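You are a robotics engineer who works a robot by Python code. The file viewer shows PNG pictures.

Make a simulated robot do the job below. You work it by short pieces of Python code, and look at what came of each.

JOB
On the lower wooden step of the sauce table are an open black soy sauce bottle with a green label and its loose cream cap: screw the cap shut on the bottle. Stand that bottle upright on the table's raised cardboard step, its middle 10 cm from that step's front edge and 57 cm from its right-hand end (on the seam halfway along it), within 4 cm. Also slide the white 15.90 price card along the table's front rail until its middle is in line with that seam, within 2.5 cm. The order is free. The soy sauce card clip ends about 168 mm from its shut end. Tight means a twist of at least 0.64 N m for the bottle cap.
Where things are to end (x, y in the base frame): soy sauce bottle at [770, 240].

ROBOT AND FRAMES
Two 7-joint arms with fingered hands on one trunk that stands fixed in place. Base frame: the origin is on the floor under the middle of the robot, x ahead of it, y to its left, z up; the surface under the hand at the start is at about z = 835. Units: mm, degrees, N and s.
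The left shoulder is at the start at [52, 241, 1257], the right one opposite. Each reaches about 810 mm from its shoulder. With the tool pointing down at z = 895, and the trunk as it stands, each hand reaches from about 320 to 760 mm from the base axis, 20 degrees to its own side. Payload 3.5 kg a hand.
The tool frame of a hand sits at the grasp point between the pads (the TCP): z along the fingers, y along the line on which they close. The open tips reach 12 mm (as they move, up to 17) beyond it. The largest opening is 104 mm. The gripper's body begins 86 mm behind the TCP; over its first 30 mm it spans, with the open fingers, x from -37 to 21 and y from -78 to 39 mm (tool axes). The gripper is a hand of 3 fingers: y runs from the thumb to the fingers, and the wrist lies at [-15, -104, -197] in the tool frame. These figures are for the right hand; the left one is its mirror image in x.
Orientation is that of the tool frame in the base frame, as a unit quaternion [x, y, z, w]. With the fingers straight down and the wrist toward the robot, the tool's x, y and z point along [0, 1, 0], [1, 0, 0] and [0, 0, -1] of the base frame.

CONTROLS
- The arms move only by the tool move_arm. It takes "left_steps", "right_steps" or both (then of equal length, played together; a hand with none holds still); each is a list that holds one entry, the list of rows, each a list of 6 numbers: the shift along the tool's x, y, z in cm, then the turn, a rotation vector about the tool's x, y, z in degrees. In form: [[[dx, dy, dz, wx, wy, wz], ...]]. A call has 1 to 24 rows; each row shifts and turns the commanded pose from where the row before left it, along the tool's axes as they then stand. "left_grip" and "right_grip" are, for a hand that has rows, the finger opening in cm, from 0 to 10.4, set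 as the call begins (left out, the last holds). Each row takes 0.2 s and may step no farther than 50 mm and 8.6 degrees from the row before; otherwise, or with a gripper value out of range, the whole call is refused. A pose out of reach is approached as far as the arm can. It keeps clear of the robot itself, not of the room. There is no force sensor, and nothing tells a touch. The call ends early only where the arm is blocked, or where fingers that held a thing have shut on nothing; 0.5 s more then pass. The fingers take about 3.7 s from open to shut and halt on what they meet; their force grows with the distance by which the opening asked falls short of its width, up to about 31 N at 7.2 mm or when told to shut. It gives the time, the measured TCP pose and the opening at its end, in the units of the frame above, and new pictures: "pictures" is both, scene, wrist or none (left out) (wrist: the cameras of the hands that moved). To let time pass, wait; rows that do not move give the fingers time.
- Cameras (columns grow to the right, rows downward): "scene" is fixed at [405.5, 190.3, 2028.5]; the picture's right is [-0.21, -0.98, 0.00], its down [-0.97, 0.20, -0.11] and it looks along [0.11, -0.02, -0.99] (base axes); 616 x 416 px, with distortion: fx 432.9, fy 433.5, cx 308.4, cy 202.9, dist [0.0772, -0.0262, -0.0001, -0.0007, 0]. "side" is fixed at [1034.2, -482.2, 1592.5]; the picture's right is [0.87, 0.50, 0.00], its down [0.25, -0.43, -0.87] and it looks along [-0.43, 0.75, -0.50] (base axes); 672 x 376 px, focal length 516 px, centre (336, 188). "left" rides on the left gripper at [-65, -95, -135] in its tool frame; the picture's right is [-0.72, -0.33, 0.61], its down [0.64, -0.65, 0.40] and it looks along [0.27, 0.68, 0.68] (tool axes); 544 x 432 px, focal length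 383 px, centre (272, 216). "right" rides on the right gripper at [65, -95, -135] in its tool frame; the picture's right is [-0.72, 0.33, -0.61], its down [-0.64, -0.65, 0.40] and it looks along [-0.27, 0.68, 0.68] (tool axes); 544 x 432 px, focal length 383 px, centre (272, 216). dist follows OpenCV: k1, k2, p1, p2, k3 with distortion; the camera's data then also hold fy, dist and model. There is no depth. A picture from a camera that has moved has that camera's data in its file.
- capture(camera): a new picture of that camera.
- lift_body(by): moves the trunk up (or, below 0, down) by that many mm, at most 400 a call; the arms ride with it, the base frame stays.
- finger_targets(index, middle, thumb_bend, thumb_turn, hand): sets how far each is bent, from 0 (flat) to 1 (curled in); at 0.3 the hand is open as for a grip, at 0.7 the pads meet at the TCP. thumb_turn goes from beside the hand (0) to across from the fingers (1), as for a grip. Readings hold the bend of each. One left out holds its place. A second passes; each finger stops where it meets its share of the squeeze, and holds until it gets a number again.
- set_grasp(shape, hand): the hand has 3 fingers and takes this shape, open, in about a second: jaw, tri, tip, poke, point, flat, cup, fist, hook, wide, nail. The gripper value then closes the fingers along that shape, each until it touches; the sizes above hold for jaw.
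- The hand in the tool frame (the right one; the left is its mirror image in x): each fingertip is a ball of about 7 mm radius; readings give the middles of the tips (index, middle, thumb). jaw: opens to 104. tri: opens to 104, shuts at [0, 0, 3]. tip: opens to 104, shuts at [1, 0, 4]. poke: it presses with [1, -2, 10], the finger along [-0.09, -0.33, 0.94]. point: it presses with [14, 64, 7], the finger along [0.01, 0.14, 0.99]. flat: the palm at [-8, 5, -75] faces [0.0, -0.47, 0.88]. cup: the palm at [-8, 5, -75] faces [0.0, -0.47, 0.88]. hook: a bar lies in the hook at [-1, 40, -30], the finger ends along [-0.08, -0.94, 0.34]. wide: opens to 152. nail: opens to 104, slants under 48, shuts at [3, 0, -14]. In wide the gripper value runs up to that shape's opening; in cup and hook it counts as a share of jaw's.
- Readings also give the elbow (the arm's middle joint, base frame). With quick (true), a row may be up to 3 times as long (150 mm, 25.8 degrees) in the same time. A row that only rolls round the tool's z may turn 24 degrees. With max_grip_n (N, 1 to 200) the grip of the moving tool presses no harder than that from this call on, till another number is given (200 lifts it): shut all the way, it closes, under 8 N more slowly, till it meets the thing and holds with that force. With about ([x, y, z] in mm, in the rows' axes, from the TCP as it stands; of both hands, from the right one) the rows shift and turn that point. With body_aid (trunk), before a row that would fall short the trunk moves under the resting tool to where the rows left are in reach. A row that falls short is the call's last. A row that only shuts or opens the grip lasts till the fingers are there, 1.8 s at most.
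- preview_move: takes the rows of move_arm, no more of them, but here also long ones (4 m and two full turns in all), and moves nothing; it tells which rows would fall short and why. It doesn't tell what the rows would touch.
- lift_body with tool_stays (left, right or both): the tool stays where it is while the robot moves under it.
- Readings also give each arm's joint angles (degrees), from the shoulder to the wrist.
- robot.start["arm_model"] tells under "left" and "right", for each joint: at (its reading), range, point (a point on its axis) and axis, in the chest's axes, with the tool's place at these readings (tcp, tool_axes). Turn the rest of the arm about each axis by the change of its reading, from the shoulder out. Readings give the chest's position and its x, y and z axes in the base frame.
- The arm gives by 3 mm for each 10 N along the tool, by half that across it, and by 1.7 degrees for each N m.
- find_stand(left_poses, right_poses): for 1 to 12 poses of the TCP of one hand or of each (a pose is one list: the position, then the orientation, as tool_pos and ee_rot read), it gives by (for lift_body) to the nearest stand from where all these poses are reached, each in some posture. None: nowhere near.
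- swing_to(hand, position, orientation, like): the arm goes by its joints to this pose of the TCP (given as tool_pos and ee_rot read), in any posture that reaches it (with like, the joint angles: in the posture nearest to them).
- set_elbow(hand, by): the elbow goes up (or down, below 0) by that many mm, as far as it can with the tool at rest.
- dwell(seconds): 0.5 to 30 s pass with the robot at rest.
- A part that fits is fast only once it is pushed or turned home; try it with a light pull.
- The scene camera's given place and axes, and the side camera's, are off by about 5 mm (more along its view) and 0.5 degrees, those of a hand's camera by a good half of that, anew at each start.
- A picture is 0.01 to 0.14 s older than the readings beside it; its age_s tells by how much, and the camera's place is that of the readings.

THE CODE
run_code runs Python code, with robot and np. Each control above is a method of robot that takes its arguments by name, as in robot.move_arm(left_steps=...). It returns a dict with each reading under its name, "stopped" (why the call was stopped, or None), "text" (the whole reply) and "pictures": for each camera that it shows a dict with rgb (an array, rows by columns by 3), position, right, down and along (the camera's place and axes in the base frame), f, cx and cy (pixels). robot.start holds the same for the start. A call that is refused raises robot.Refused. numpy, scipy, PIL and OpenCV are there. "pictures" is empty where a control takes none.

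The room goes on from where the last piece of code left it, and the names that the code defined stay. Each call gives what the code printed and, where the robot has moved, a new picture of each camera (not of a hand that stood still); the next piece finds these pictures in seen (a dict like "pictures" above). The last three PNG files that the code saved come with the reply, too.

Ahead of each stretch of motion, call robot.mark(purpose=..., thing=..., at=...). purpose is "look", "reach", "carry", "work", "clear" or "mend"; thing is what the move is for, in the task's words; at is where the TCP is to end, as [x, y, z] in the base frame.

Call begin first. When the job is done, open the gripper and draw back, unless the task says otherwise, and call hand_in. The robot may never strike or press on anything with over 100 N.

Request:
begin()

```text
The code runs in /workdir/runs/start0.
time: 0.0
left_tool_pos: [415.4, 385.0, 1267.8]
left_ee_rot: [0.707, 0.707, 0.0, 0.0]
left_gripper_width: 103.5
left_shape: jaw
left_bend: [0.3, 0.3, 0.3, 0.97]
left_fingertips: [[-6.1, 57.8, 2.3], [11.3, 58.9, 4.0], [-0.4, -59.5, 2.0]]
left_joint angles: [75.3, 64.1, -16.8, 112.8, 76.0, -115.2, 30.9]
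left_elbow: [191.5, 507.2, 1234.2]
right_tool_pos: [564.8, -42.5, 1284.3]
right_ee_rot: [0.707, 0.707, 0.0, 0.0]
right_gripper_width: 103.4
right_shape: jaw
right_bend: [0.3, 0.3, 0.3, 0.97]
right_fingertips: [[5.5, 58.1, 2.5], [-10.4, 58.4, 4.4], [0.2, -59.0, 2.4]]
right_joint angles: [98.9, 3.6, -46.6, 73.0, 42.8, -111.4, 46.5]
right_elbow: [353.6, -236.8, 1294.8]
trunk travel left (down, up): [-353.0, 401.0]
chest position: [32.0, -0.3, 1258.5]
chest axes: [[0.996, 0.0, -0.0891], [0.0, 1.0, 0.0], [0.0891, 0.0, 0.996]]
at 0 s; pictures: scene, right, left, side
```

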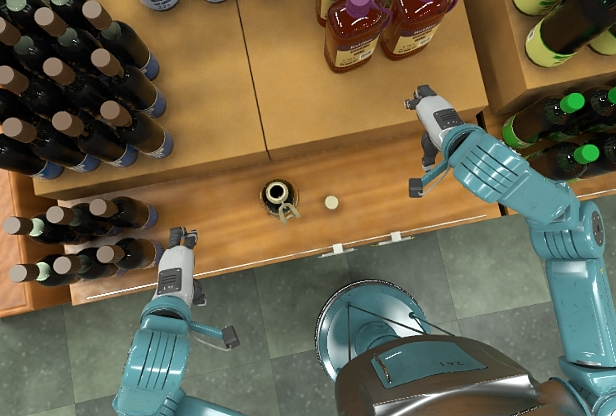

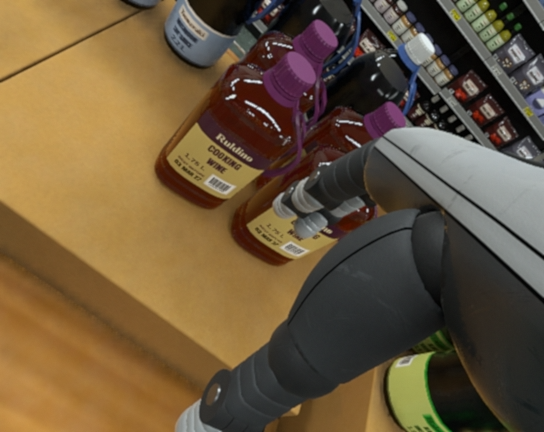

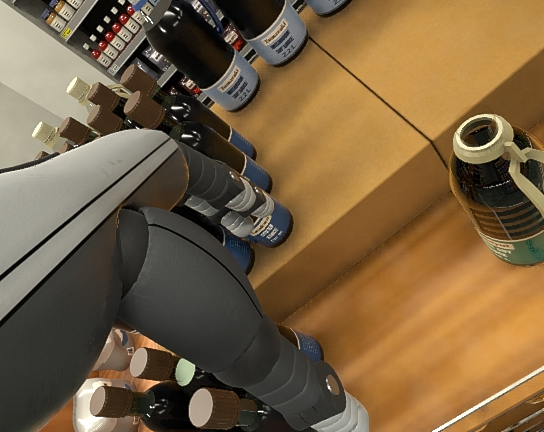

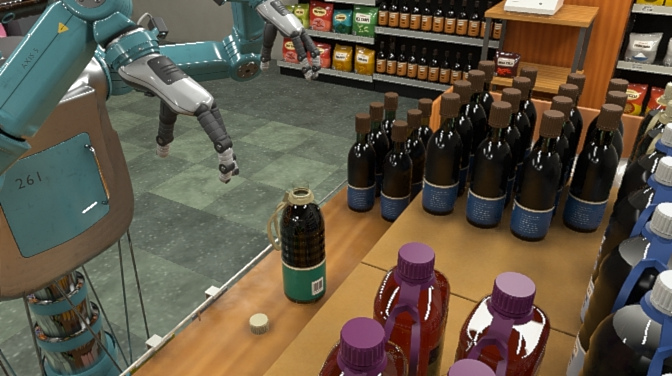

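```python
import numpy as np, cv2, json
from PIL import Image
S=robot.start
print(S.keys())
for k,v in S['pictures'].items():
    print(k,{a:(b if a!='rgb' else b.shape) for a,b in v.items()})
print(json.dumps(S['arm_model'],default=str))
def crop(p,x0,y0,x1,y1,s,name):
    im=p['rgb'] if isinstance(p,dict) else p
    c=cv2.resize(np.ascontiguousarray(im[y0:y1,x0:x1]),None,fx=s,fy=s,interpolation=cv2.INTER_CUBIC)
    Image.fromarray(c).save(name)
P0=S['pictures']
crop(P0['scene'],230,130,450,280,5,'a.png')
crop(P0['side'],120,160,380,376,4,'b.png')
crop(P0['left'],380,80,544,300,4,'c.png')
```

```text
dict_keys(['stopped', 'text', 'time', 'left_tool_pos', 'left_ee_rot', 'left_gripper_width', 'left_shape', 'left_bend', 'left_fingertips', 'left_joint angles', 'left_elbow', 'right_tool_pos', 'right_ee_rot', 'right_gripper_width', 'right_shape', 'right_bend', 'right_fingertips', 'right_joint angles', 'right_elbow', 'trunk travel left (down, up)', 'chest position', 'chest axes', 'pictures', 'arm_model'])
scene {'position': array([ 405.5,  190.3, 2028.5]), 'right': array([-0.2058, -0.9786,  0.    ]), 'down': array([-0.9722,  0.2045, -0.1142]), 'along': array([ 0.1118, -0.0235, -0.9935]), 'f': 432.9, 'cx': 308.4, 'cy': 202.9, 'fy': 433.5, 'dist': array([ 0.0772, -0.0262, -0.0001, -0.0007,  0.    ]), 'model': 'radial', 'age_s': 0.025, 'rgb': (416, 616, 3)}
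right {'position': array([ 470.4,   21.5, 1417.8]), 'right': array([ 0.3271, -0.7198,  0.6123]), 'down': array([-0.6525, -0.6407, -0.4047]), 'along': array([ 0.6836, -0.2671, -0.6792]), 'f': 383.3, 'cx': 272.0, 'cy': 216.0, 'age_s': 0.025, 'rgb': (432, 544, 3)}
left {'position': array([ 320.4,  320.8, 1402.3]), 'right': array([-0.3259, -0.7191, -0.6137]), 'down': array([-0.6527,  0.6408, -0.4042]), 'along': array([ 0.684 ,  0.2688, -0.6782]), 'f': 383.3, 'cx': 272.0, 'cy': 216.0, 'age_s': 0.035, 'rgb': (432, 544, 3)}
side {'position': array([1034.2, -482.2, 1592.5]), 'right': array([0.8679, 0.4967, 0.    ]), 'down': array([ 0.2474, -0.4324, -0.8671]), 'along': array([-0.4306,  0.7526, -0.4982]), 'f': 516.5, 'cx': 336.0, 'cy': 188.0, 'age_s': 0.05, 'rgb': (376, 672, 3)}
{"left": {"at": [75.31, 64.06, -16.75, 112.77, 76.04, -115.17, 30.87], "range": [[-66.0, 170.0], [-23.0, 147.0], [-147.0, 147.0], [2.0, 144.0], [-164.0, 164.0], [-115.0, 115.0], [-172.0, 172.0]], "point": [[20.0, 173.5, 0.0], [20.0, 240.5, 0.0], [58.3, 321.9, -10.0], [161.8, 508.1, -8.7], [204.4, 489.2, 72.4], [259.6, 401.3, 230.8], [296.5, 401.3, 190.0]], "axis": [[0.0, -1.0, 0.0], [0.2536, 0.0, 0.9673], [-0.4231, -0.8993, 0.1109], [0.7599, -0.4188, -0.4972], [-0.2913, 0.4643, -0.8364], [-0.3807, -0.8584, -0.3439], [-0.6704, 0.0001, 0.742]], "slides": [false, false, false, false, false, false, false], "tcp": [381.1, 386.2, 43.6], "tool_axes": [[-0.0001, 1.0, -0.0002], [0.996, 0.0001, 0.0889], [0.0889, -0.0002, -0.996]]}, "right": {"at": [98.89, 3.59, -46.61, 72.96, 42.76, -111.43, 46.46], "range": [[-66.0, 170.0], [-23.0, 147.0], [-147.0, 147.0], [2.0, 144.0], [-164.0, 164.0], [-115.0, 115.0], [-172.0, 172.0]], "point": [[20.0, -173.5, 0.0], [20.0, -240.5, 0.0], [109.2, -246.2, 13.9], [315.6, -238.6, 66.2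], [363.8, -186.3, 127.1], [407.4, -58.5, 259.8], [444.3, -58.5, 219.0]], "axis": [[0.0, -1.0, 0.0], [0.1545, 0.0, -0.988], [0.9861, -0.0626, 0.1542], [-0.1548, -0.6857, 0.7113], [0.2305, 0.675, 0.7009], [0.5386, -0.6884, 0.4859], [0.6702, 0.0005, -0.7422]], "slides": [false, false, false, false, false, false, false], "tcp": [528.9, -43.3, 72.6], "tool_axes": [[-0.0008, 1.0, -0.0001], [0.9961, 0.0008, 0.0886], [0.0886, 0.0, -0.9961]]}}
at 0 s; pictures: a.png, b.png, c.png
```

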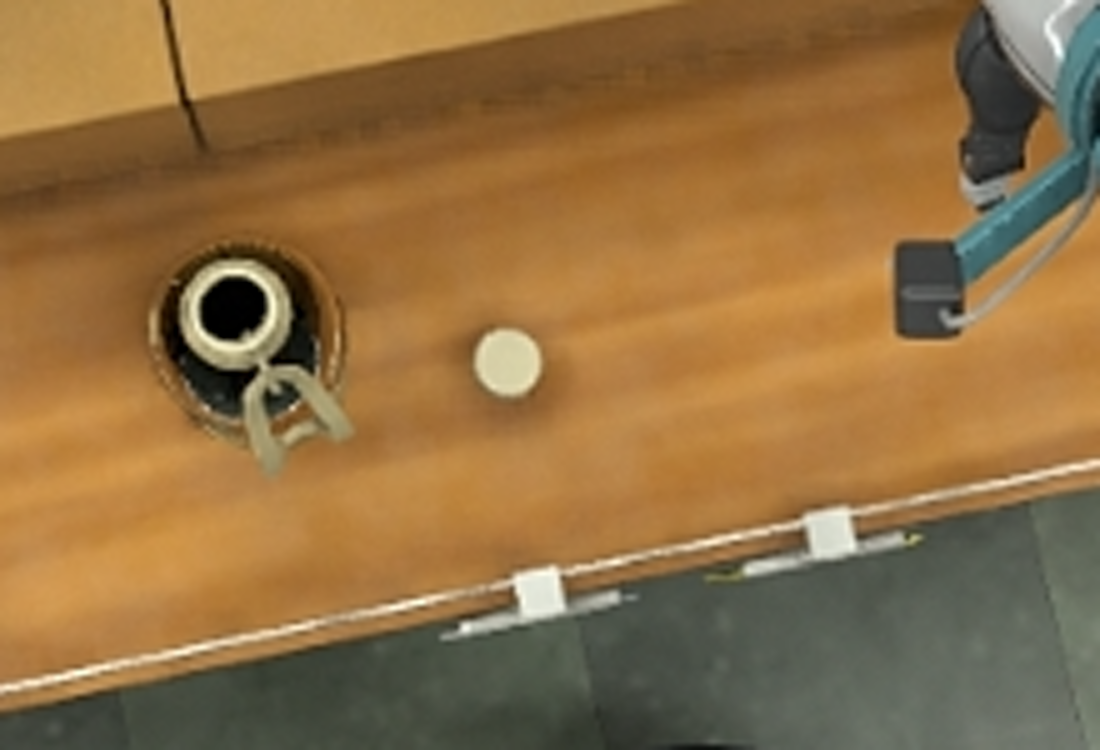

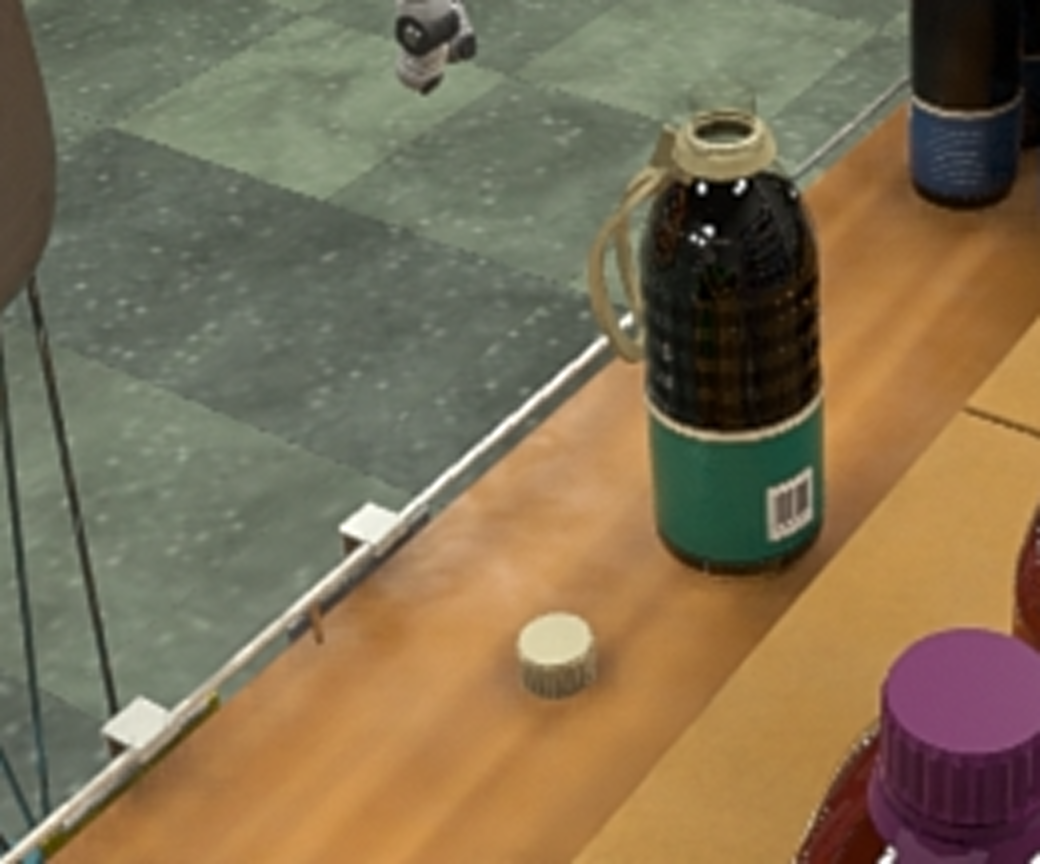

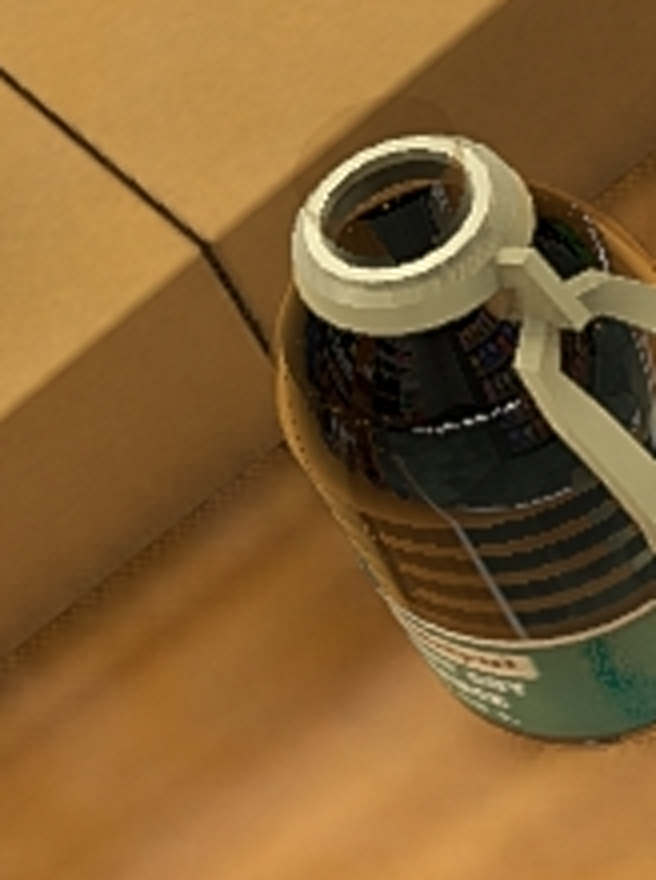

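```python
from scipy.spatial.transform import Rotation as Rot
def ray(p,u,v):
    if 'dist' in p:
        K=np.array([[p['f'],0,p['cx']],[0,p['fy'],p['cy']],[0,0,1.]])
        x,y=cv2.undistortPoints(np.array([[[u,v]]],float),K,np.array(p['dist']))[0,0]
    else:
        x,y=(u-p['cx'])/p['f'],(v-p['cy'])/p['f']
    d=x*p['right']+y*p['down']+p['along']
    return np.array(p['position'],float),d/np.linalg.norm(d)
def proj(p,X):
    X=np.atleast_2d(np.array(X,float))-p['position']
    c=np.stack([X@p['right'],X@p['down'],X@p['along']],1)
    if 'dist' in p:
        K=np.array([[p['f'],0,p['cx']],[0,p['fy'],p['cy']],[0,0,1.]])
        return cv2.projectPoints(c,np.zeros(3),np.zeros(3),K,np.array(p['dist']))[0][:,0]
    return np.stack([p['cx']+p['f']*c[:,0]/c[:,2],p['cy']+p['f']*c[:,1]/c[:,2]],1)
def onz(p,u,v,z):
    o,d=ray(p,u,v); return o+d*(z-o[2])/d[2]
def onax(p,u,v,ax,val):
    o,d=ray(p,u,v); return o+d*(val-o[ax])/d[ax]
def tri(*obs):
    A=np.zeros((3,3));b=np.zeros(3);R=[]
    for p,u,v in obs:
        o,d=ray(p,u,v);M=np.eye(3)-np.outer(d,d);A+=M;b+=M@o;R.append((o,M))
    X=np.linalg.solve(A,b)
    return X.round(1),[round(float(np.linalg.norm(M@(X-o))),1) for o,M in R]
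np.set_printoptions(suppress=True,precision=3)
sc,sd,lf,rt=P0['scene'],P0['side'],P0['left'],P0['right']
def cp(x0,y0,s): return lambda u,v:(x0+(u+.5)/s-.5,y0+(v+.5)/s-.5)
A=cp(230,130,5);B=cp(120,160,4);C=cp(380,80,4)
print('cap top',tri((sc,*A(508,362)),(sd,*B(556,638))))
print('collar top',tri((sc,*A(233,308)),(sd,*B(724,130)),(lf,*C(397,208))))
print('collar top',tri((sc,*A(233,308)),(sd,*B(724,130))))
print('clip1',tri((sc,*A(540,592)),(sd,*B(372,522))))
print('clip2',tri((sc,*A(830,533)),(sd,*B(138,722))))
print('seam front top',tri((sc,*A(181,102)),(sd,*B(966,409)),(lf,*C(207,246))))
# average several pictures to reduce noise
def avgcap(cam,n=8):
    ps=[robot.capture(camera=cam)['pictures'][cam] for i in range(n)]
    p=dict(ps[-1]);p['rgb']=np.mean([q['rgb'].astype(float) for q in ps],0).round().astype(np.uint8);return p
sc2=avgcap('scene',4);sd2=avgcap('side',4);lf2=avgcap('left',4)
crop(sd2,260,170,340,240,12,'a.png')
crop(lf2,440,90,544,190,9,'b.png')
crop(sd2,130,270,290,376,7,'c.png')
```

```text
cap top (array([525.9, 100.4, 857.5]), [1.4, 1.4])
collar top (array([ 547.7,  231.6, 1086.9]), [3.6, 1.5, 3.3])
collar top (array([ 549.5,  230.7, 1089.9]), [1.6, 1.6])
clip1 (array([400.6, 110.4, 870.5]), [1.9, 1.9])
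clip2 (array([399.2, -48.1, 868.8]), [2.5, 2.5])
seam front top (array([675.6, 241.8, 959.6]), [3.0, 2.1, 4.4])
at 0 s; pictures: a.png, b.png, c.png
```

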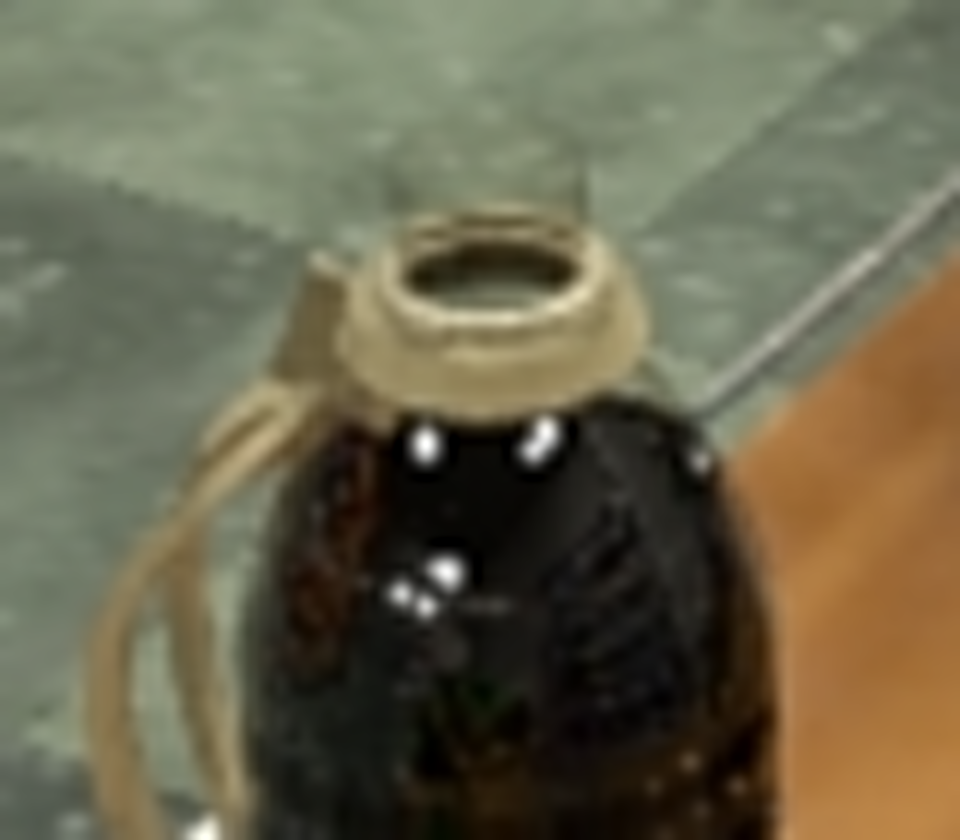

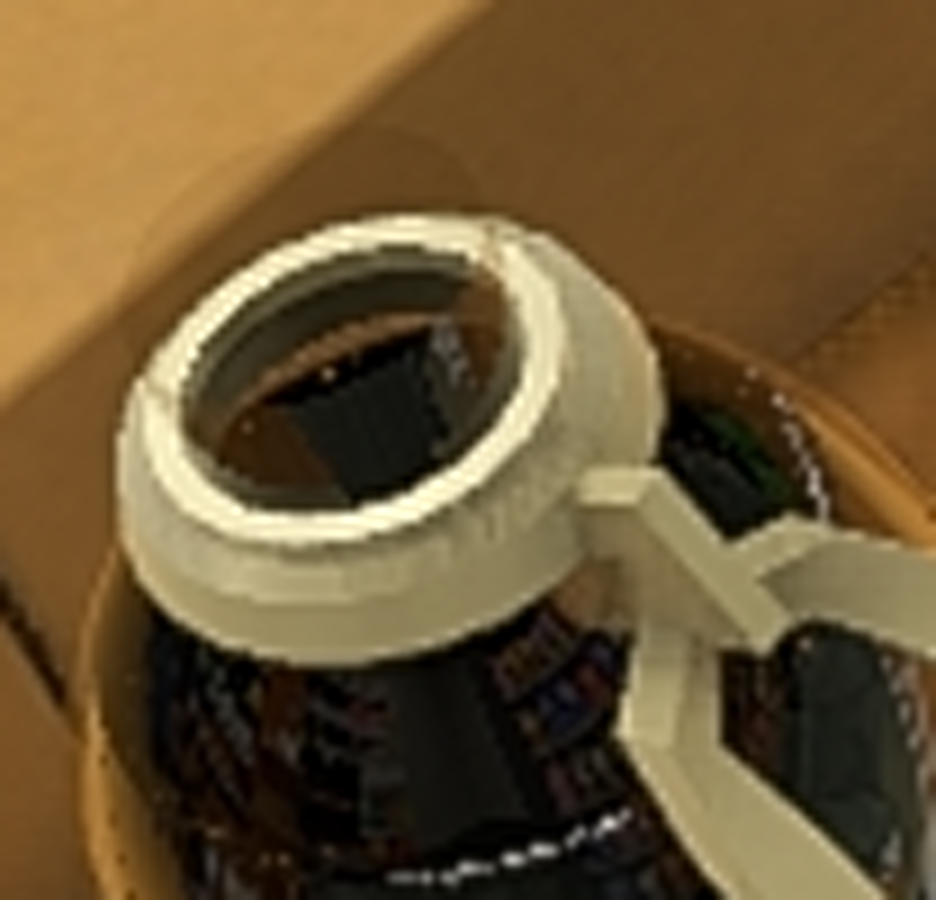

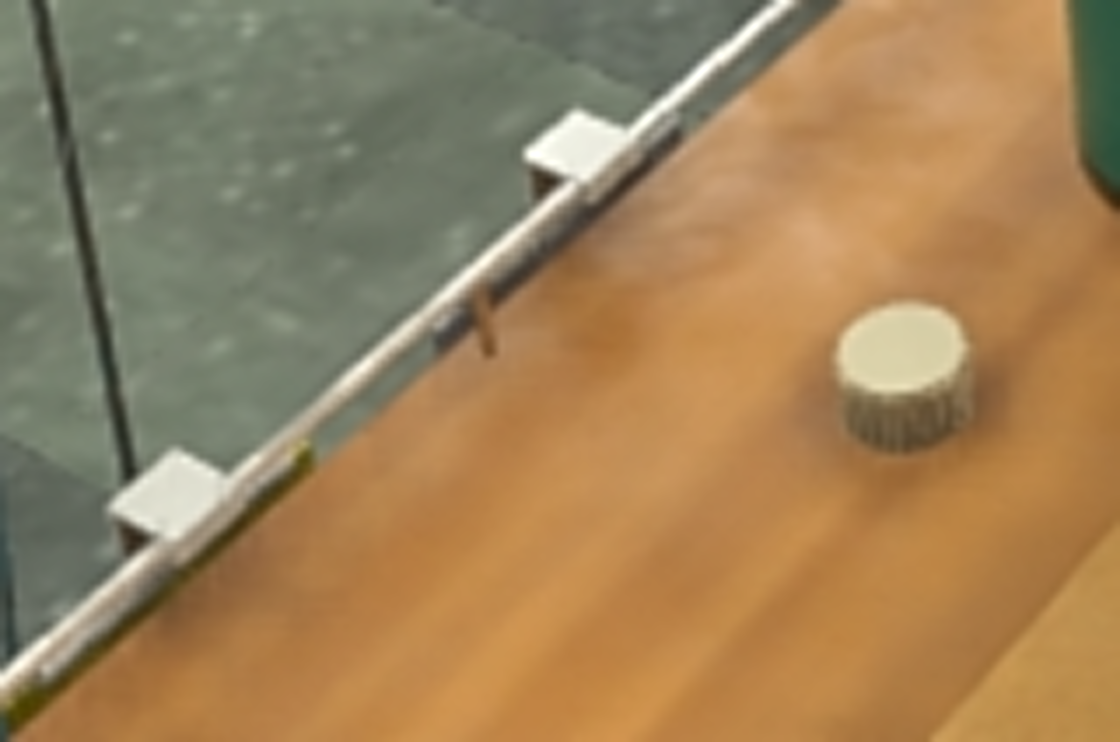

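```python
for uv in [(0,690),(500,586),(800,520),(1099,464)]:
    print('rail',onz(sc,*A(*uv),865))
print('rail ends',onz(sc,88,298,865),onz(sc,486,216,865))
for uv in [(0,712),(660,578),(1099,486)]:
    print('table edge',onz(sc,*A(*uv),835))
for uv in [(514,573),(557,566),(567,612),(523,620),(440,638),(637,596),(460,630),(620,597)]:
    print('clip',onz(sc,*A(*uv),870),onz(sc,*A(*uv),840))
print('seam',onz(sc,237,0,958),onz(sc,266,150,958))
print('step edge',onz(sc,36,194,958),onz(sc,486,105,958))
print('cap',onz(sc,*A(474,362),858),onz(sc,*A(542,362),858))
def circ(c,r,n=60):
    t=np.linspace(0,2*np.pi,n);return np.stack([c[0]+r*np.cos(t),c[1]+r*np.sin(t),np.full(n,c[2])],1)
def overlay(p,x0,y0,x1,y1,s,name,curves,pts=()):
    c=cv2.resize(np.ascontiguousarray(p['rgb'][y0:y1,x0:x1]),None,fx=s,fy=s,interpolation=cv2.INTER_CUBIC)
    for cu in curves:
        q=(proj(p,cu)-[x0,y0]+.5)*s-.5
        cv2.polylines(c,[(q*16).round().astype(np.int32)],False,(255,0,0),1,cv2.LINE_AA,4)
    for X in pts:
        q=(proj(p,X)[0]-[x0,y0]+.5)*s-.5
        cv2.circle(c,tuple(int(round(a)) for a in q),3,(0,255,255),-1)
    Image.fromarray(c).save(name)
bx,by=548,231
cv=[circ([bx,by,1088],18),circ([bx,by,1108],16),circ([bx,by,1074],26),circ([bx,by,845],48),circ([bx,by,935],48),circ([bx,by,1015],48)]
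overlay(sd2,230,170,350,345,6,'a.png',cv+[circ([526,100,858],18.5),circ([526,100,835],18.5)])
overlay(lf2,420,90,544,280,5,'b.png',cv)
overlay(sc2,250,170,350,230,10,'c.png',cv+[circ([526,100,858],18.5)])
```

```text
rail [410.816 402.404 865.   ]
rail [409.391 131.608 865.   ]
rail [410.884 -32.9   865.   ]
rail [ 407.635 -195.145  865.   ]
rail ends [411.756 771.076 865.   ] [ 404.616 -293.368  865.   ]
table edge [399.386 410.006 835.   ]
table edge [395.806  43.397 835.   ]
table edge [ 396.004 -202.145  835.   ]
clip [414.557 123.111 870.   ] [414.791 121.371 840.   ]
clip [413.481  99.918 870.   ] [413.688  97.577 840.   ]
clip [388.694  99.946 870.   ] [388.259  97.607 840.   ]
clip [389.368 123.707 870.   ] [388.95  121.983 840.   ]
clip [389.17  168.806 870.   ] [388.747 168.249 840.   ]
clip [389.322  61.749 870.   ] [388.903  58.42  840.   ]
clip [391.094 157.543 870.   ] [390.721 156.695 840.   ]
clip [390.651  70.695 870.   ] [390.266  67.598 840.   ]
seam [1079.521  236.856  958.   ] [679.037 241.917 958.   ]
step edge [683.44  808.297 958.   ] [ 676.323 -323.668  958.   ]
cap [530.664 119.485 858.   ] [523.048  83.271 858.   ]
at 0 s; pictures: a.png, b.png, c.png
```

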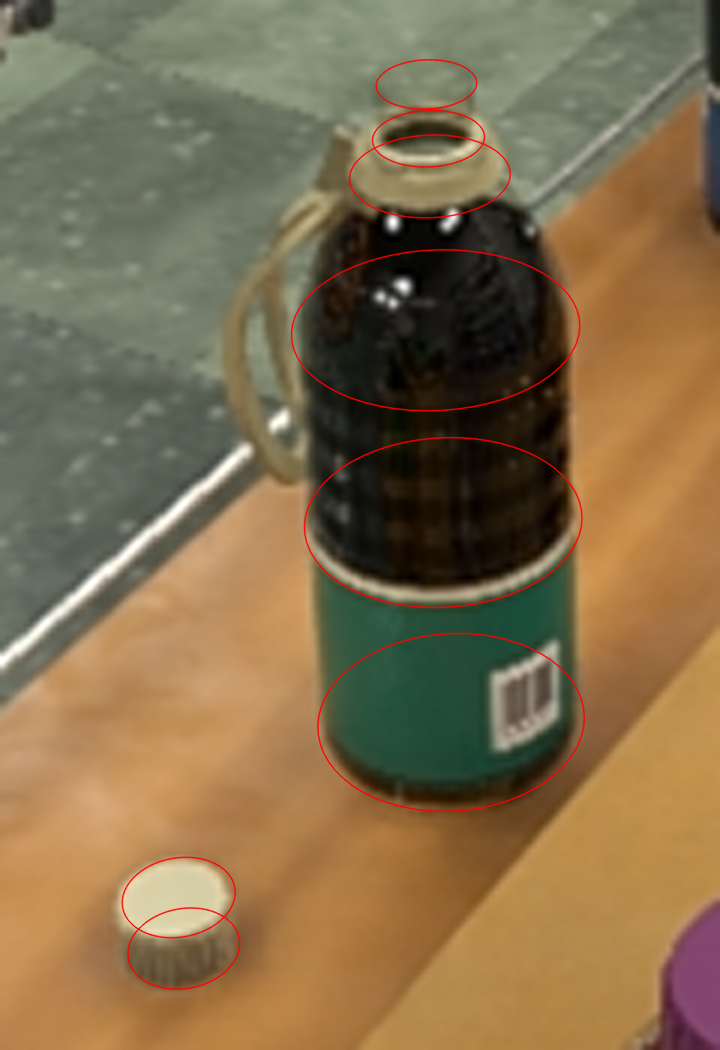

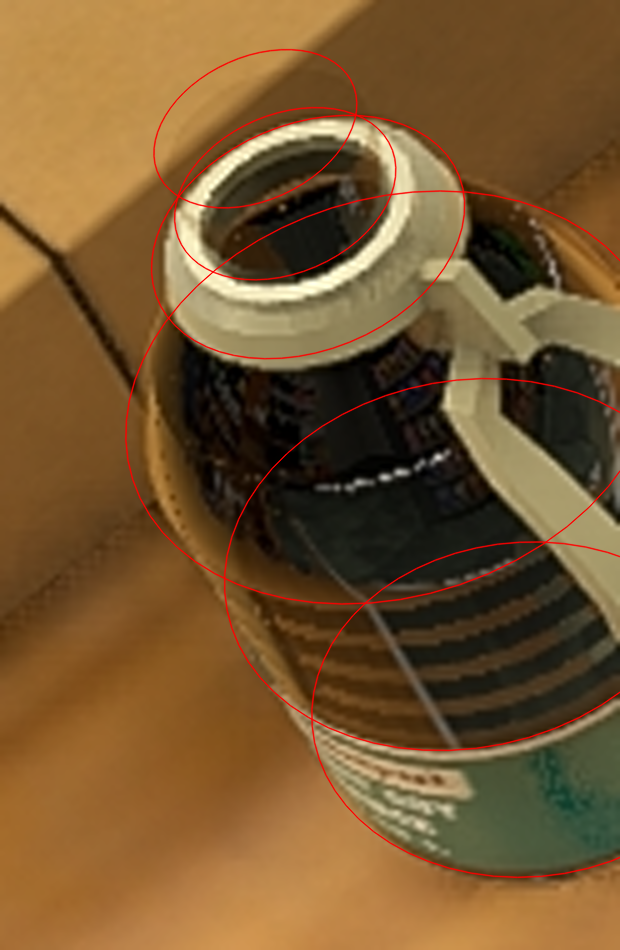

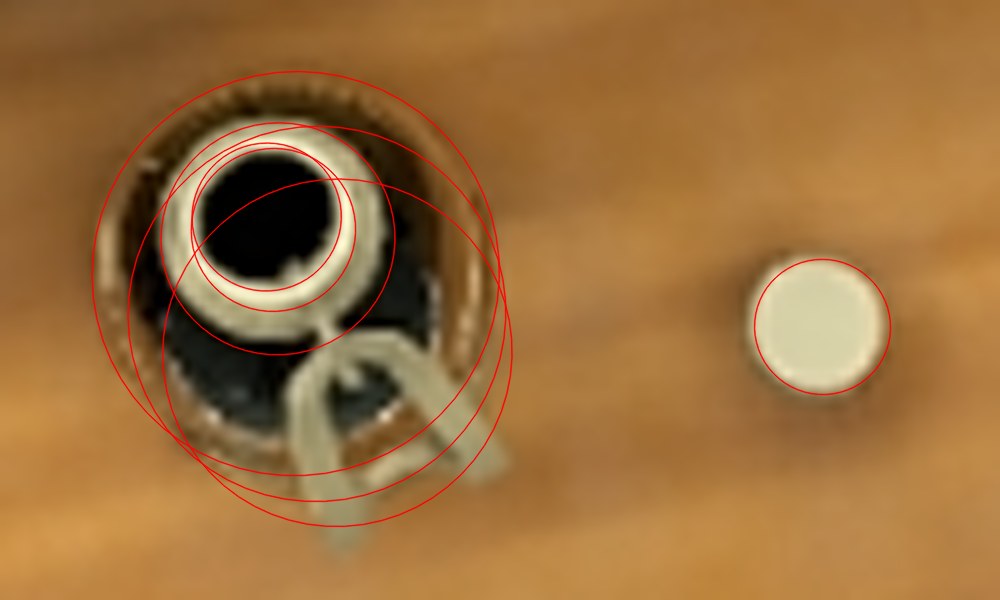

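```python
from scipy.optimize import least_squares
AM=S['arm_model']
chest0=(np.array(S['chest position']),np.array(S['chest axes']).T)
def rodr(a,t):
    K=np.array([[0,-a[2],a[1]],[a[2],0,-a[0]],[-a[1],a[0],0]]);return np.eye(3)+np.sin(t)*K+(1-np.cos(t))*K@K
MD={h:{k:np.array(v,float) for k,v in AM[h].items()} for h in AM}
for h in MD: MD[h]['axis']/=np.linalg.norm(MD[h]['axis'],axis=1)[:,None]
def fk(h,q,chest=chest0,full=False):
    m=MD[h];R=np.eye(3);t=np.zeros(3);pts=[]
    for i in range(7):
        pts.append(R@m['point'][i]+t)
        Ri=rodr(m['axis'][i],np.radians(q[i]-m['at'][i]));ti=m['point'][i]-Ri@m['point'][i]
        t=R@ti+t;R=R@Ri
    p=chest[1]@(R@m['tcp']+t)+chest[0];RR=chest[1]@R@m['tool_axes'].T
    if full: return p,RR,np.array(pts)@chest[1].T+chest[0]
    return p,RR
def ik(h,p,R,q0,chest=chest0,w=0.02,mg=2):
    m=MD[h];lo=m['range'][:,0]+mg;hi=m['range'][:,1]-mg
    q0=np.clip(q0,lo+.01,hi-.01)
    def f(q):
        pp,RR=fk(h,q,chest)
        return np.r_[pp-p,4*np.degrees(Rot.from_matrix(RR@R.T).as_rotvec()),w*(q-q0)]
    r=least_squares(f,q0,bounds=(lo,hi),max_nfev=40)
    return r.x,np.linalg.norm(r.fun[:6])
Rdown=np.array([[0,1,0],[1,0,0],[0,0,-1.]]).T
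def Rz(d): return Rot.from_euler('z',d,degrees=True).as_matrix()
def down(yaw): return Rz(yaw)@Rdown
print(fk('left',S['left_joint angles']),fk('right',S['right_joint angles']))
def quat(R): return Rot.from_matrix(R).as_quat().tolist()
def pose(p,R): return [float(a) for a in p]+quat(R)
def sweep(h,p,dz,y0):
    ch=(chest0[0]+[0,0,dz],chest0[1])
    q0,e=ik(h,np.array(p,float),down(y0),MD[h]['at'],ch)
    if e>2: return None
    out=[]
    for sg in(-1,1):
        q=q0;y=y0
        while abs(y-y0)<220:
            q2,e=ik(h,np.array(p,float),down(y+sg*10),q,ch)
            if e>2 or np.abs(q2-q).max()>45: break
            q=q2;y+=sg*10
        out.append((y,q.round(0)))
    return out
import time
t=time.time()
for dz in (0,100,200):
    print('L',dz,sweep('left',[548,231,1100],dz,-20))
    for p in ([548,231,1100],[520,100,1100],[500,30,1100]):
        print('R',dz,p,sweep('right',p,dz,35))
print(time.time()-t)
for p in ([548,231,1100],[770,240,1225],[800,240,1000],[850,240,900]):
    print(p,robot.find_stand(left_poses=[pose(p,down(0))])['text'])
print(robot.find_stand(right_poses=[pose([548,231,1100],down(y)) for y in (-10,40,90)])['text'])
```

```text
(array([ 415.343,  386.157, 1267.696]), array([[-0.001,  1.   , -0.001],
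       [ 1.   ,  0.001,  0.001],
       [ 0.001, -0.001, -1.   ]])) (array([ 565.163,  -43.384, 1283.909]), array([[-0.001,  1.   ,  0.   ],
       [ 1.   ,  0.001,  0.001],
       [ 0.001,  0.   , -1.   ]]))
L 0 [(-130, array([  99.,   18.,  -89.,   24.,  122., -113., -115.])), (130, array([ 113.,    5., -132.,   42.,  117., -113.,  155.]))]
R 0 [548, 231, 1100] None
R 0 [520, 100, 1100] [(-35, array([  90.,  -21.,  -73.,   55.,   37., -112.,   97.])), (115, array([ 95., -21., -52.,  12.,  89., -93., -81.]))]
R 0 [500, 30, 1100] [(-75, array([ 108.,  -19., -104.,   50.,   87., -113.,  138.])), (135, array([  89.,  -10.,  -50.,   32.,   90., -108.,  -89.]))]
L 100 [(-130, array([  83.,   14.,  -51.,   21.,   84., -112., -121.])), (140, array([  95.,    4., -117.,   29.,  103., -113.,  161.]))]
R 100 [548, 231, 1100] None
R 100 [520, 100, 1100] [(-35, array([  76.,  -21.,  -74.,   54.,   25., -105.,   98.])), (105, array([ 77., -11., -55.,  37.,  82., -81., -66.]))]
R 100 [500, 30, 1100] [(-75, array([  90.,  -18.,  -96.,   49.,   65., -113.,  139.])), (135, array([ 81.,  -9., -59.,  30.,  91., -99., -97.]))]
L 200 [(-110, array([  69.,   20.,  -49.,   30.,   86.,  -94., -107.])), (130, array([  72.,  -11.,   13.,   15.,  -42., -109.,  135.]))]
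R 200 [548, 231, 1100] None
R 200 [520, 100, 1100] [(-25, array([ 59., -20., -67.,  52.,   4., -92.,  87.])), (95, array([ 68., -10., -61.,  36.,  81., -66., -63.]))]
R 200 [500, 30, 1100] [(-65, array([  59.,  -21.,  -61.,   48.,    4., -112.,  116.])), (125, array([ 72.,  -8., -65.,  26.,  92., -85., -97.]))]
6.182121992111206
[548, 231, 1100] by: 0.0
[770, 240, 1225] by: None
[800, 240, 1000] by: None
[850, 240, 900] by: None
by: None
at 0 s; pictures: scene, side
```

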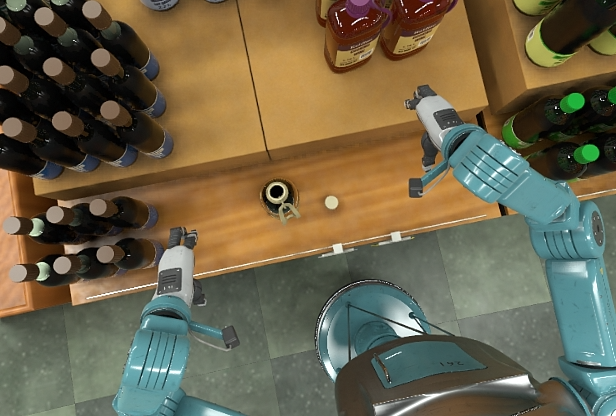

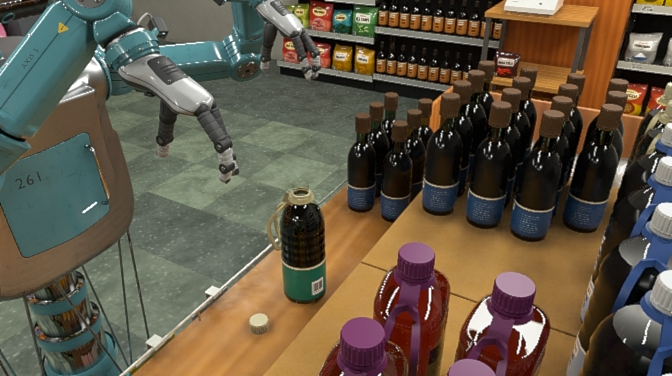

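```python
D=cp(260,170,12);E=cp(440,90,9);F=cp(250,170,10);G=cp(230,170,6)
print('collar',tri((sd,*D(490,272)),(lf,*E(355,380))),tri((sd,*D(490,272)),(sc,*F(270,218))),tri((lf,*E(355,380)),(sc,*F(270,218))))
print('tab top',tri((sd,*D(320,262)),(lf,*E(648,486))))
print('handle bottom',tri((sd,*G(290,476)),(sc,*F(395,465))))
print('handle outer',tri((sd,*G(228,340)),(sc,*F(495,472))))
# neighbours
print('small bottle caps', onz(sc,104,254,1080),onz(sc,97,207,1080),onz(sc,150,252,860),onz(sc,152,215,860))
print('step bottles',onz(sc,172,145,965),onz(sc,165,105,965), onz(sc,115,113,1230))
print('wine',onz(sc,326,60,965),onz(sc,345,72,965),onz(sc,395,60,965))
crop(sd2,90,0,330,200,5,'a.png')
crop(sc2,130,200,260,360,6,'b.png')
def side(a,tilt=0):
    a=np.radians(a);z=np.array([np.cos(a),-np.sin(a),0]);y=np.array([np.sin(a),np.cos(a),0])
    R=np.stack([np.cross(y,z),y,z],1)
    return R@Rot.from_euler('y',tilt,degrees=True).as_matrix()
q=np.array(S['left_joint angles'])
for p,R in [([401,111,1000],down(0)),([401,111,880],down(0)),([401,240,880],down(0)),([470,310,960],side(45)),([555,224,955],side(45)),([510,35,955],side(55)),([600,200,1100],side(45)),([777,233,1080],side(45))]:
    q,e=ik('left',np.array(p,float),R,q);print(p,q.round(0),round(e,1),fk('left',q,full=True)[2][[3,5]].round(0).tolist())
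```

```text
collar (array([ 544.7,  232.2, 1086.6]), [1.1, 1.1]) (array([ 549.2,  230.1, 1089.8]), [1.5, 1.5]) (array([ 551.4,  230.2, 1077.1]), [1.6, 1.6])
tab top (array([ 516.4,  224.3, 1084.3]), [1.5, 1.5])
handle bottom (array([501.1, 215.7, 947. ]), [4.9, 4.9])
handle outer (array([ 491.4,  193.8, 1012.6]), [1.2, 1.2])
small bottle caps [ 494.633  618.437 1080.   ] [ 597.684  617.659 1080.   ] [495.298 600.765 860.   ] [591.349 579.685 860.   ]
step bottles [736.743 467.426 965.   ] [840.659 466.159 965.   ] [ 734.958  490.218 1230.   ]
wine [874.19   45.806 965.   ] [833.416   5.129 965.   ] [ 837.217 -125.603  965.   ]
[401, 111, 1000] [  49.   31.  -57.  135.   24. -111.   68.] 0.0 [[253.0, 373.0, 1073.0], [297.0, 126.0, 1197.0]]
[401, 111, 880] [ 38.  34. -67. 124.   9. -90.  71.] 0.0 [[205.0, 388.0, 1041.0], [297.0, 126.0, 1077.0]]
[401, 240, 880] [ 25.  57. -50. 129.  17. -72.  63.] 0.0 [[131.0, 481.0, 1090.0], [297.0, 255.0, 1077.0]]
[470, 310, 960] [-16.  33.  -1. 106.  37.   9.  83.] 0.0 [[-14.0, 404.0, 1010.0], [257.0, 376.0, 945.0]]
[555, 224, 955] [ 2. 16. -7. 96. 30. -1. 76.] 0.0 [[65.0, 320.0, 965.0], [342.0, 290.0, 940.0]]
[510, 35, 955] [ -2.  -2. -17.  99.  19.  -3.  66.] 0.0 [[44.0, 219.0, 955.0], [311.0, 137.0, 940.0]]
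[600, 200, 1100] [ 15.   4.   2. 111.  20. -32.  77.] 0.0 [[133.0, 263.0, 966.0], [387.0, 266.0, 1085.0]]
[777, 233, 1080] [ 53.  18. -28.  50.  35.  -2.  87.] 0.1 [[285.0, 322.0, 1082.0], [564.0, 299.0, 1065.0]]
at 0 s; pictures: a.png, b.png
```

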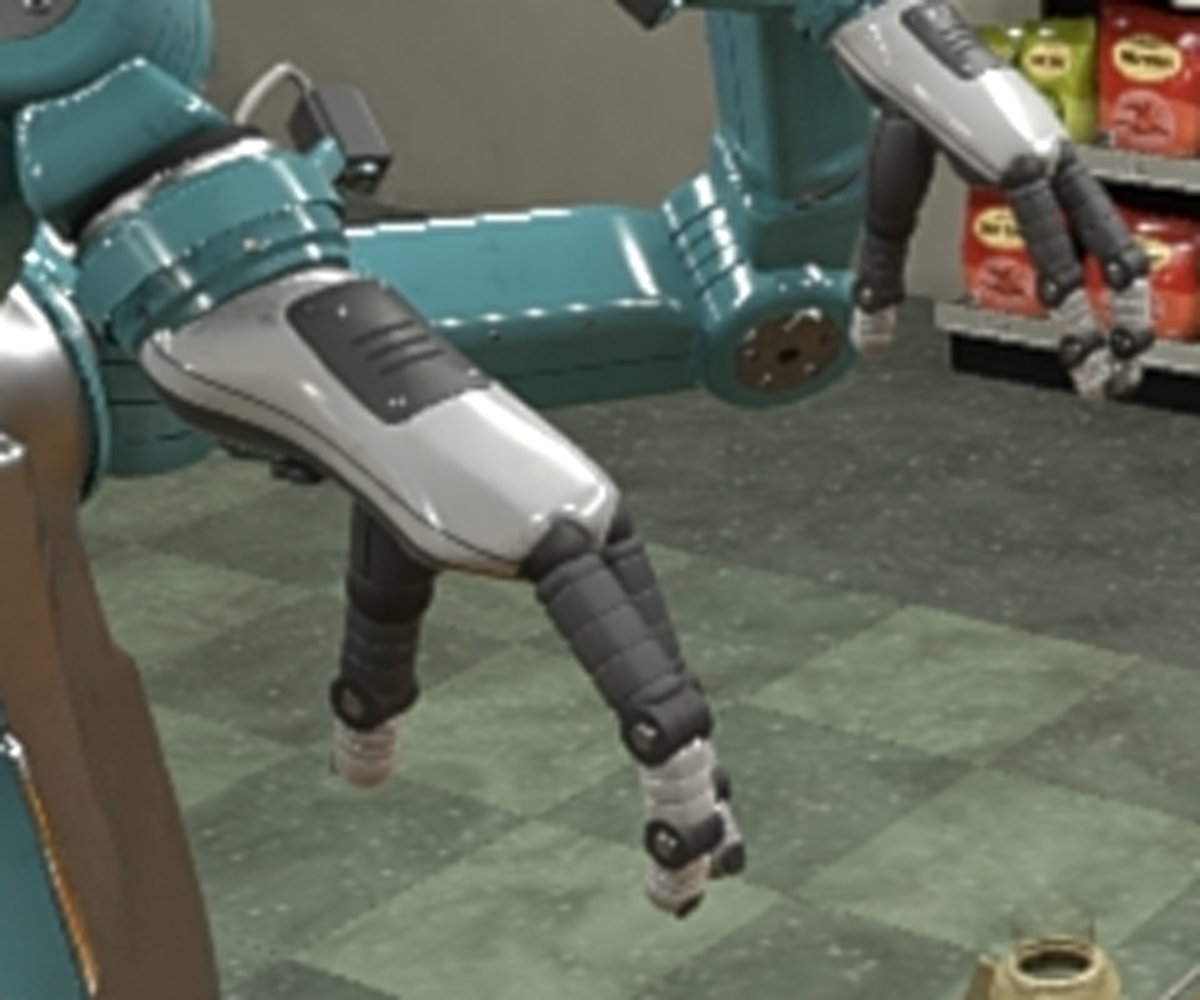

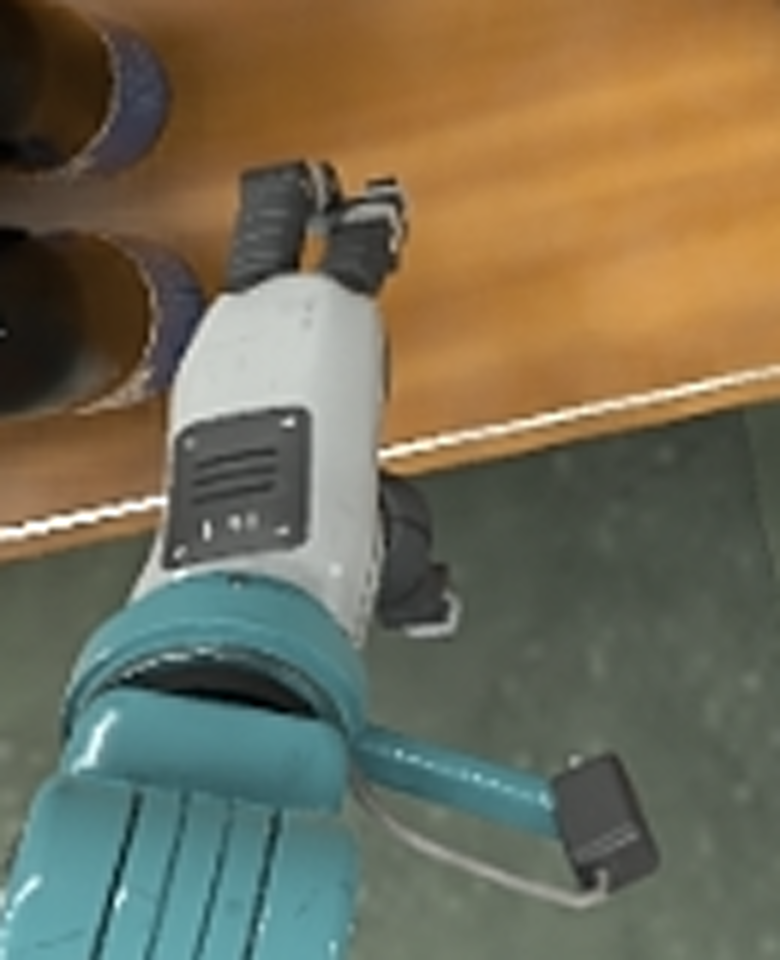

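```python
from scipy.spatial.transform import Slerp, RotationSpline
from scipy.interpolate import PchipInterpolator, CubicSpline
CMD={h:(np.array(S[h+'_tool_pos'],float),Rot.from_quat(S[h+'_ee_rot']).as_matrix()) for h in('left','right')}
LAST=S
def meas(h,r=None):
    r=r or LAST
    return np.array(r[h+'_tool_pos'],float),Rot.from_quat(r[h+'_ee_rot']).as_matrix()
def path(h,wps,n,ease=0.3,start=None):
    W=[start or CMD[h]]+[(np.array(p,float),R) for p,R in wps]
    d=[max(np.linalg.norm(b[0]-a[0]),5.5*np.degrees(Rot.from_matrix(a[1].T@b[1]).magnitude()),1e-3) for a,b in zip(W,W[1:])]
    s=np.r_[0,np.cumsum(d)];s/=s[-1]
    fp=PchipInterpolator(s,np.array([w[0] for w in W]));fr=Slerp(s,Rot.from_matrix([w[1] for w in W]))
    t=(np.arange(n)+.5)/n;v=np.minimum(1,np.minimum(t,1-t)/ease+.1) if ease else np.ones(n)
    u=np.clip(np.cumsum(v)/v.sum(),0,1)
    return [(fp(x),fr(x).as_matrix()) for x in u]
def rows(h,ps,start=None):
    p,R=start or CMD[h];out=[]
    for p2,R2 in ps:
        out.append([round(float(a),4) for a in np.r_[R.T@(p2-p)/10,np.degrees(Rot.from_matrix(R.T@R2).as_rotvec())]]);p,R=p2,R2
    return out
def report(r,hands=('left','right')):
    print('t',r['time'],'stopped',r['stopped'])
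    for h in hands:
        p,R=meas(h,r)
        print(h,p,'dp',(p-CMD[h][0]).round(1),'drot',np.degrees(Rot.from_matrix(R@CMD[h][1].T).as_rotvec()).round(2),'w',r[h+'_gripper_width'],'q',r[h+'_joint angles'],'elbow',r[h+'_elbow'],'tips',r[h+'_fingertips'])
def go(left=None,right=None,preview=False,**kw):
    global LAST
    a={}
    for h,ps in(('left',left),('right',right)):
        if ps is not None:
            rw=rows(h,ps);a[h+'_steps']=[rw];m=np.array(rw)
            if preview: print(h,'max step',np.linalg.norm(m[:,:3],axis=1).max().round(2),np.linalg.norm(m[:,3:],axis=1).max().round(2))
    if preview:
        r=robot.preview_move(**a);print(r['text']);return r
    r=robot.move_arm(**a,**kw);LAST=r
    for h,ps in(('left',left),('right',right)):
        if ps is not None: CMD[h]=(np.array(ps[-1][0]),ps[-1][1])
    report(r,[h for h,ps in(('left',left),('right',right)) if ps is not None])
    if r['stopped']: print(r['text'])
    return r
L=path('left',[([398,190,1080],down(0)),([400,111,925],down(0))],15)
pv=go(left=L,preview=True)
```

```text
left max step 3.99 0.0
every row is in reach
left fingertips at the last pose, as now bent (base frame): [[458.0, 106.0, 922.0], [459.0, 123.0, 921.0], [341.0, 112.0, 923.0]]
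at 0 s; pictures: scene, side
```

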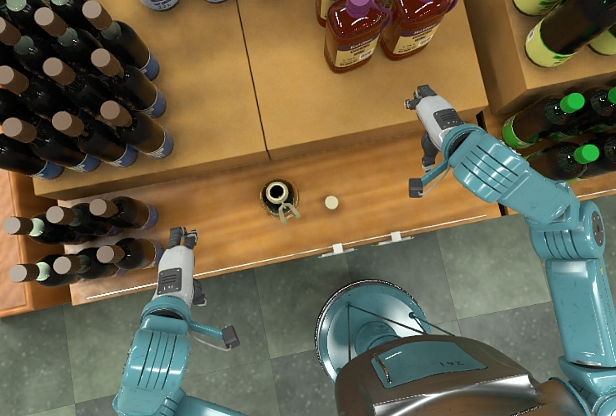

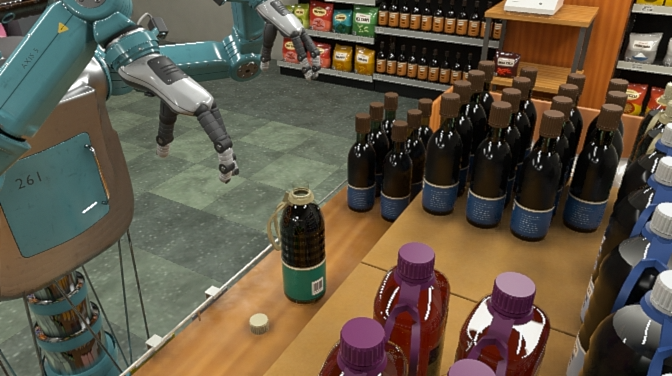

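```python
robot.mark(purpose="reach",thing="white 15.90 price card",at=[400,111,925])
r=go(left=L,left_grip=5.0)
```

```text
t 3.5 stopped None
left [399.1 113.2 924.6] dp [-0.9  2.2 -0.4] drot [0.   0.16 0.  ] w 50.2 q [51.8, 37.0, -74.7, 129.5, 18.8, -95.4, 78.9] elbow [246.8, 398.5, 1085.6] tips [[-6.2, 32.1, 4.4], [11.6, 32.2, 3.9], [0.3, -33.5, 3.3]]
at 4 s; pictures: scene, left, side
```

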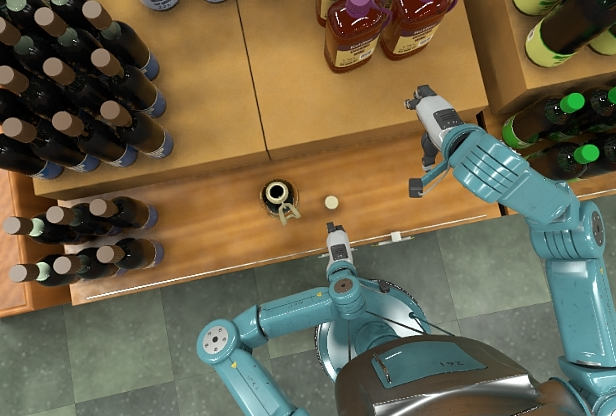

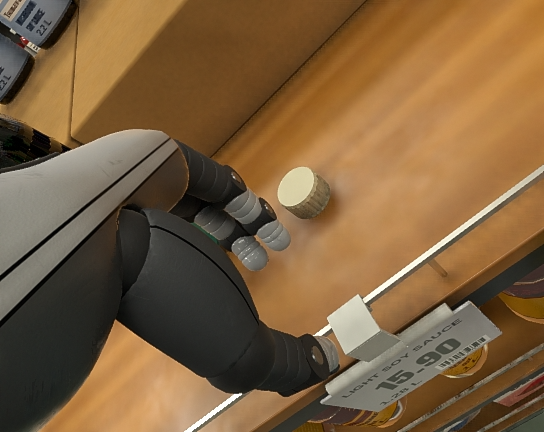

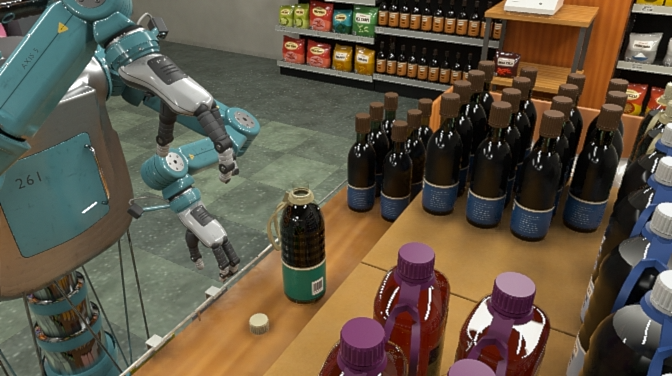

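```python
P1=dict(seen);l1=P1['left'];R1=LAST
crop(l1,300,270,510,420,5,'a.png')
crop(l1,225,155,345,280,8,'b.png')
crop(P1['side'],170,230,280,345,8,'c.png')
```

```text
at 4 s; pictures: a.png, b.png, c.png
```

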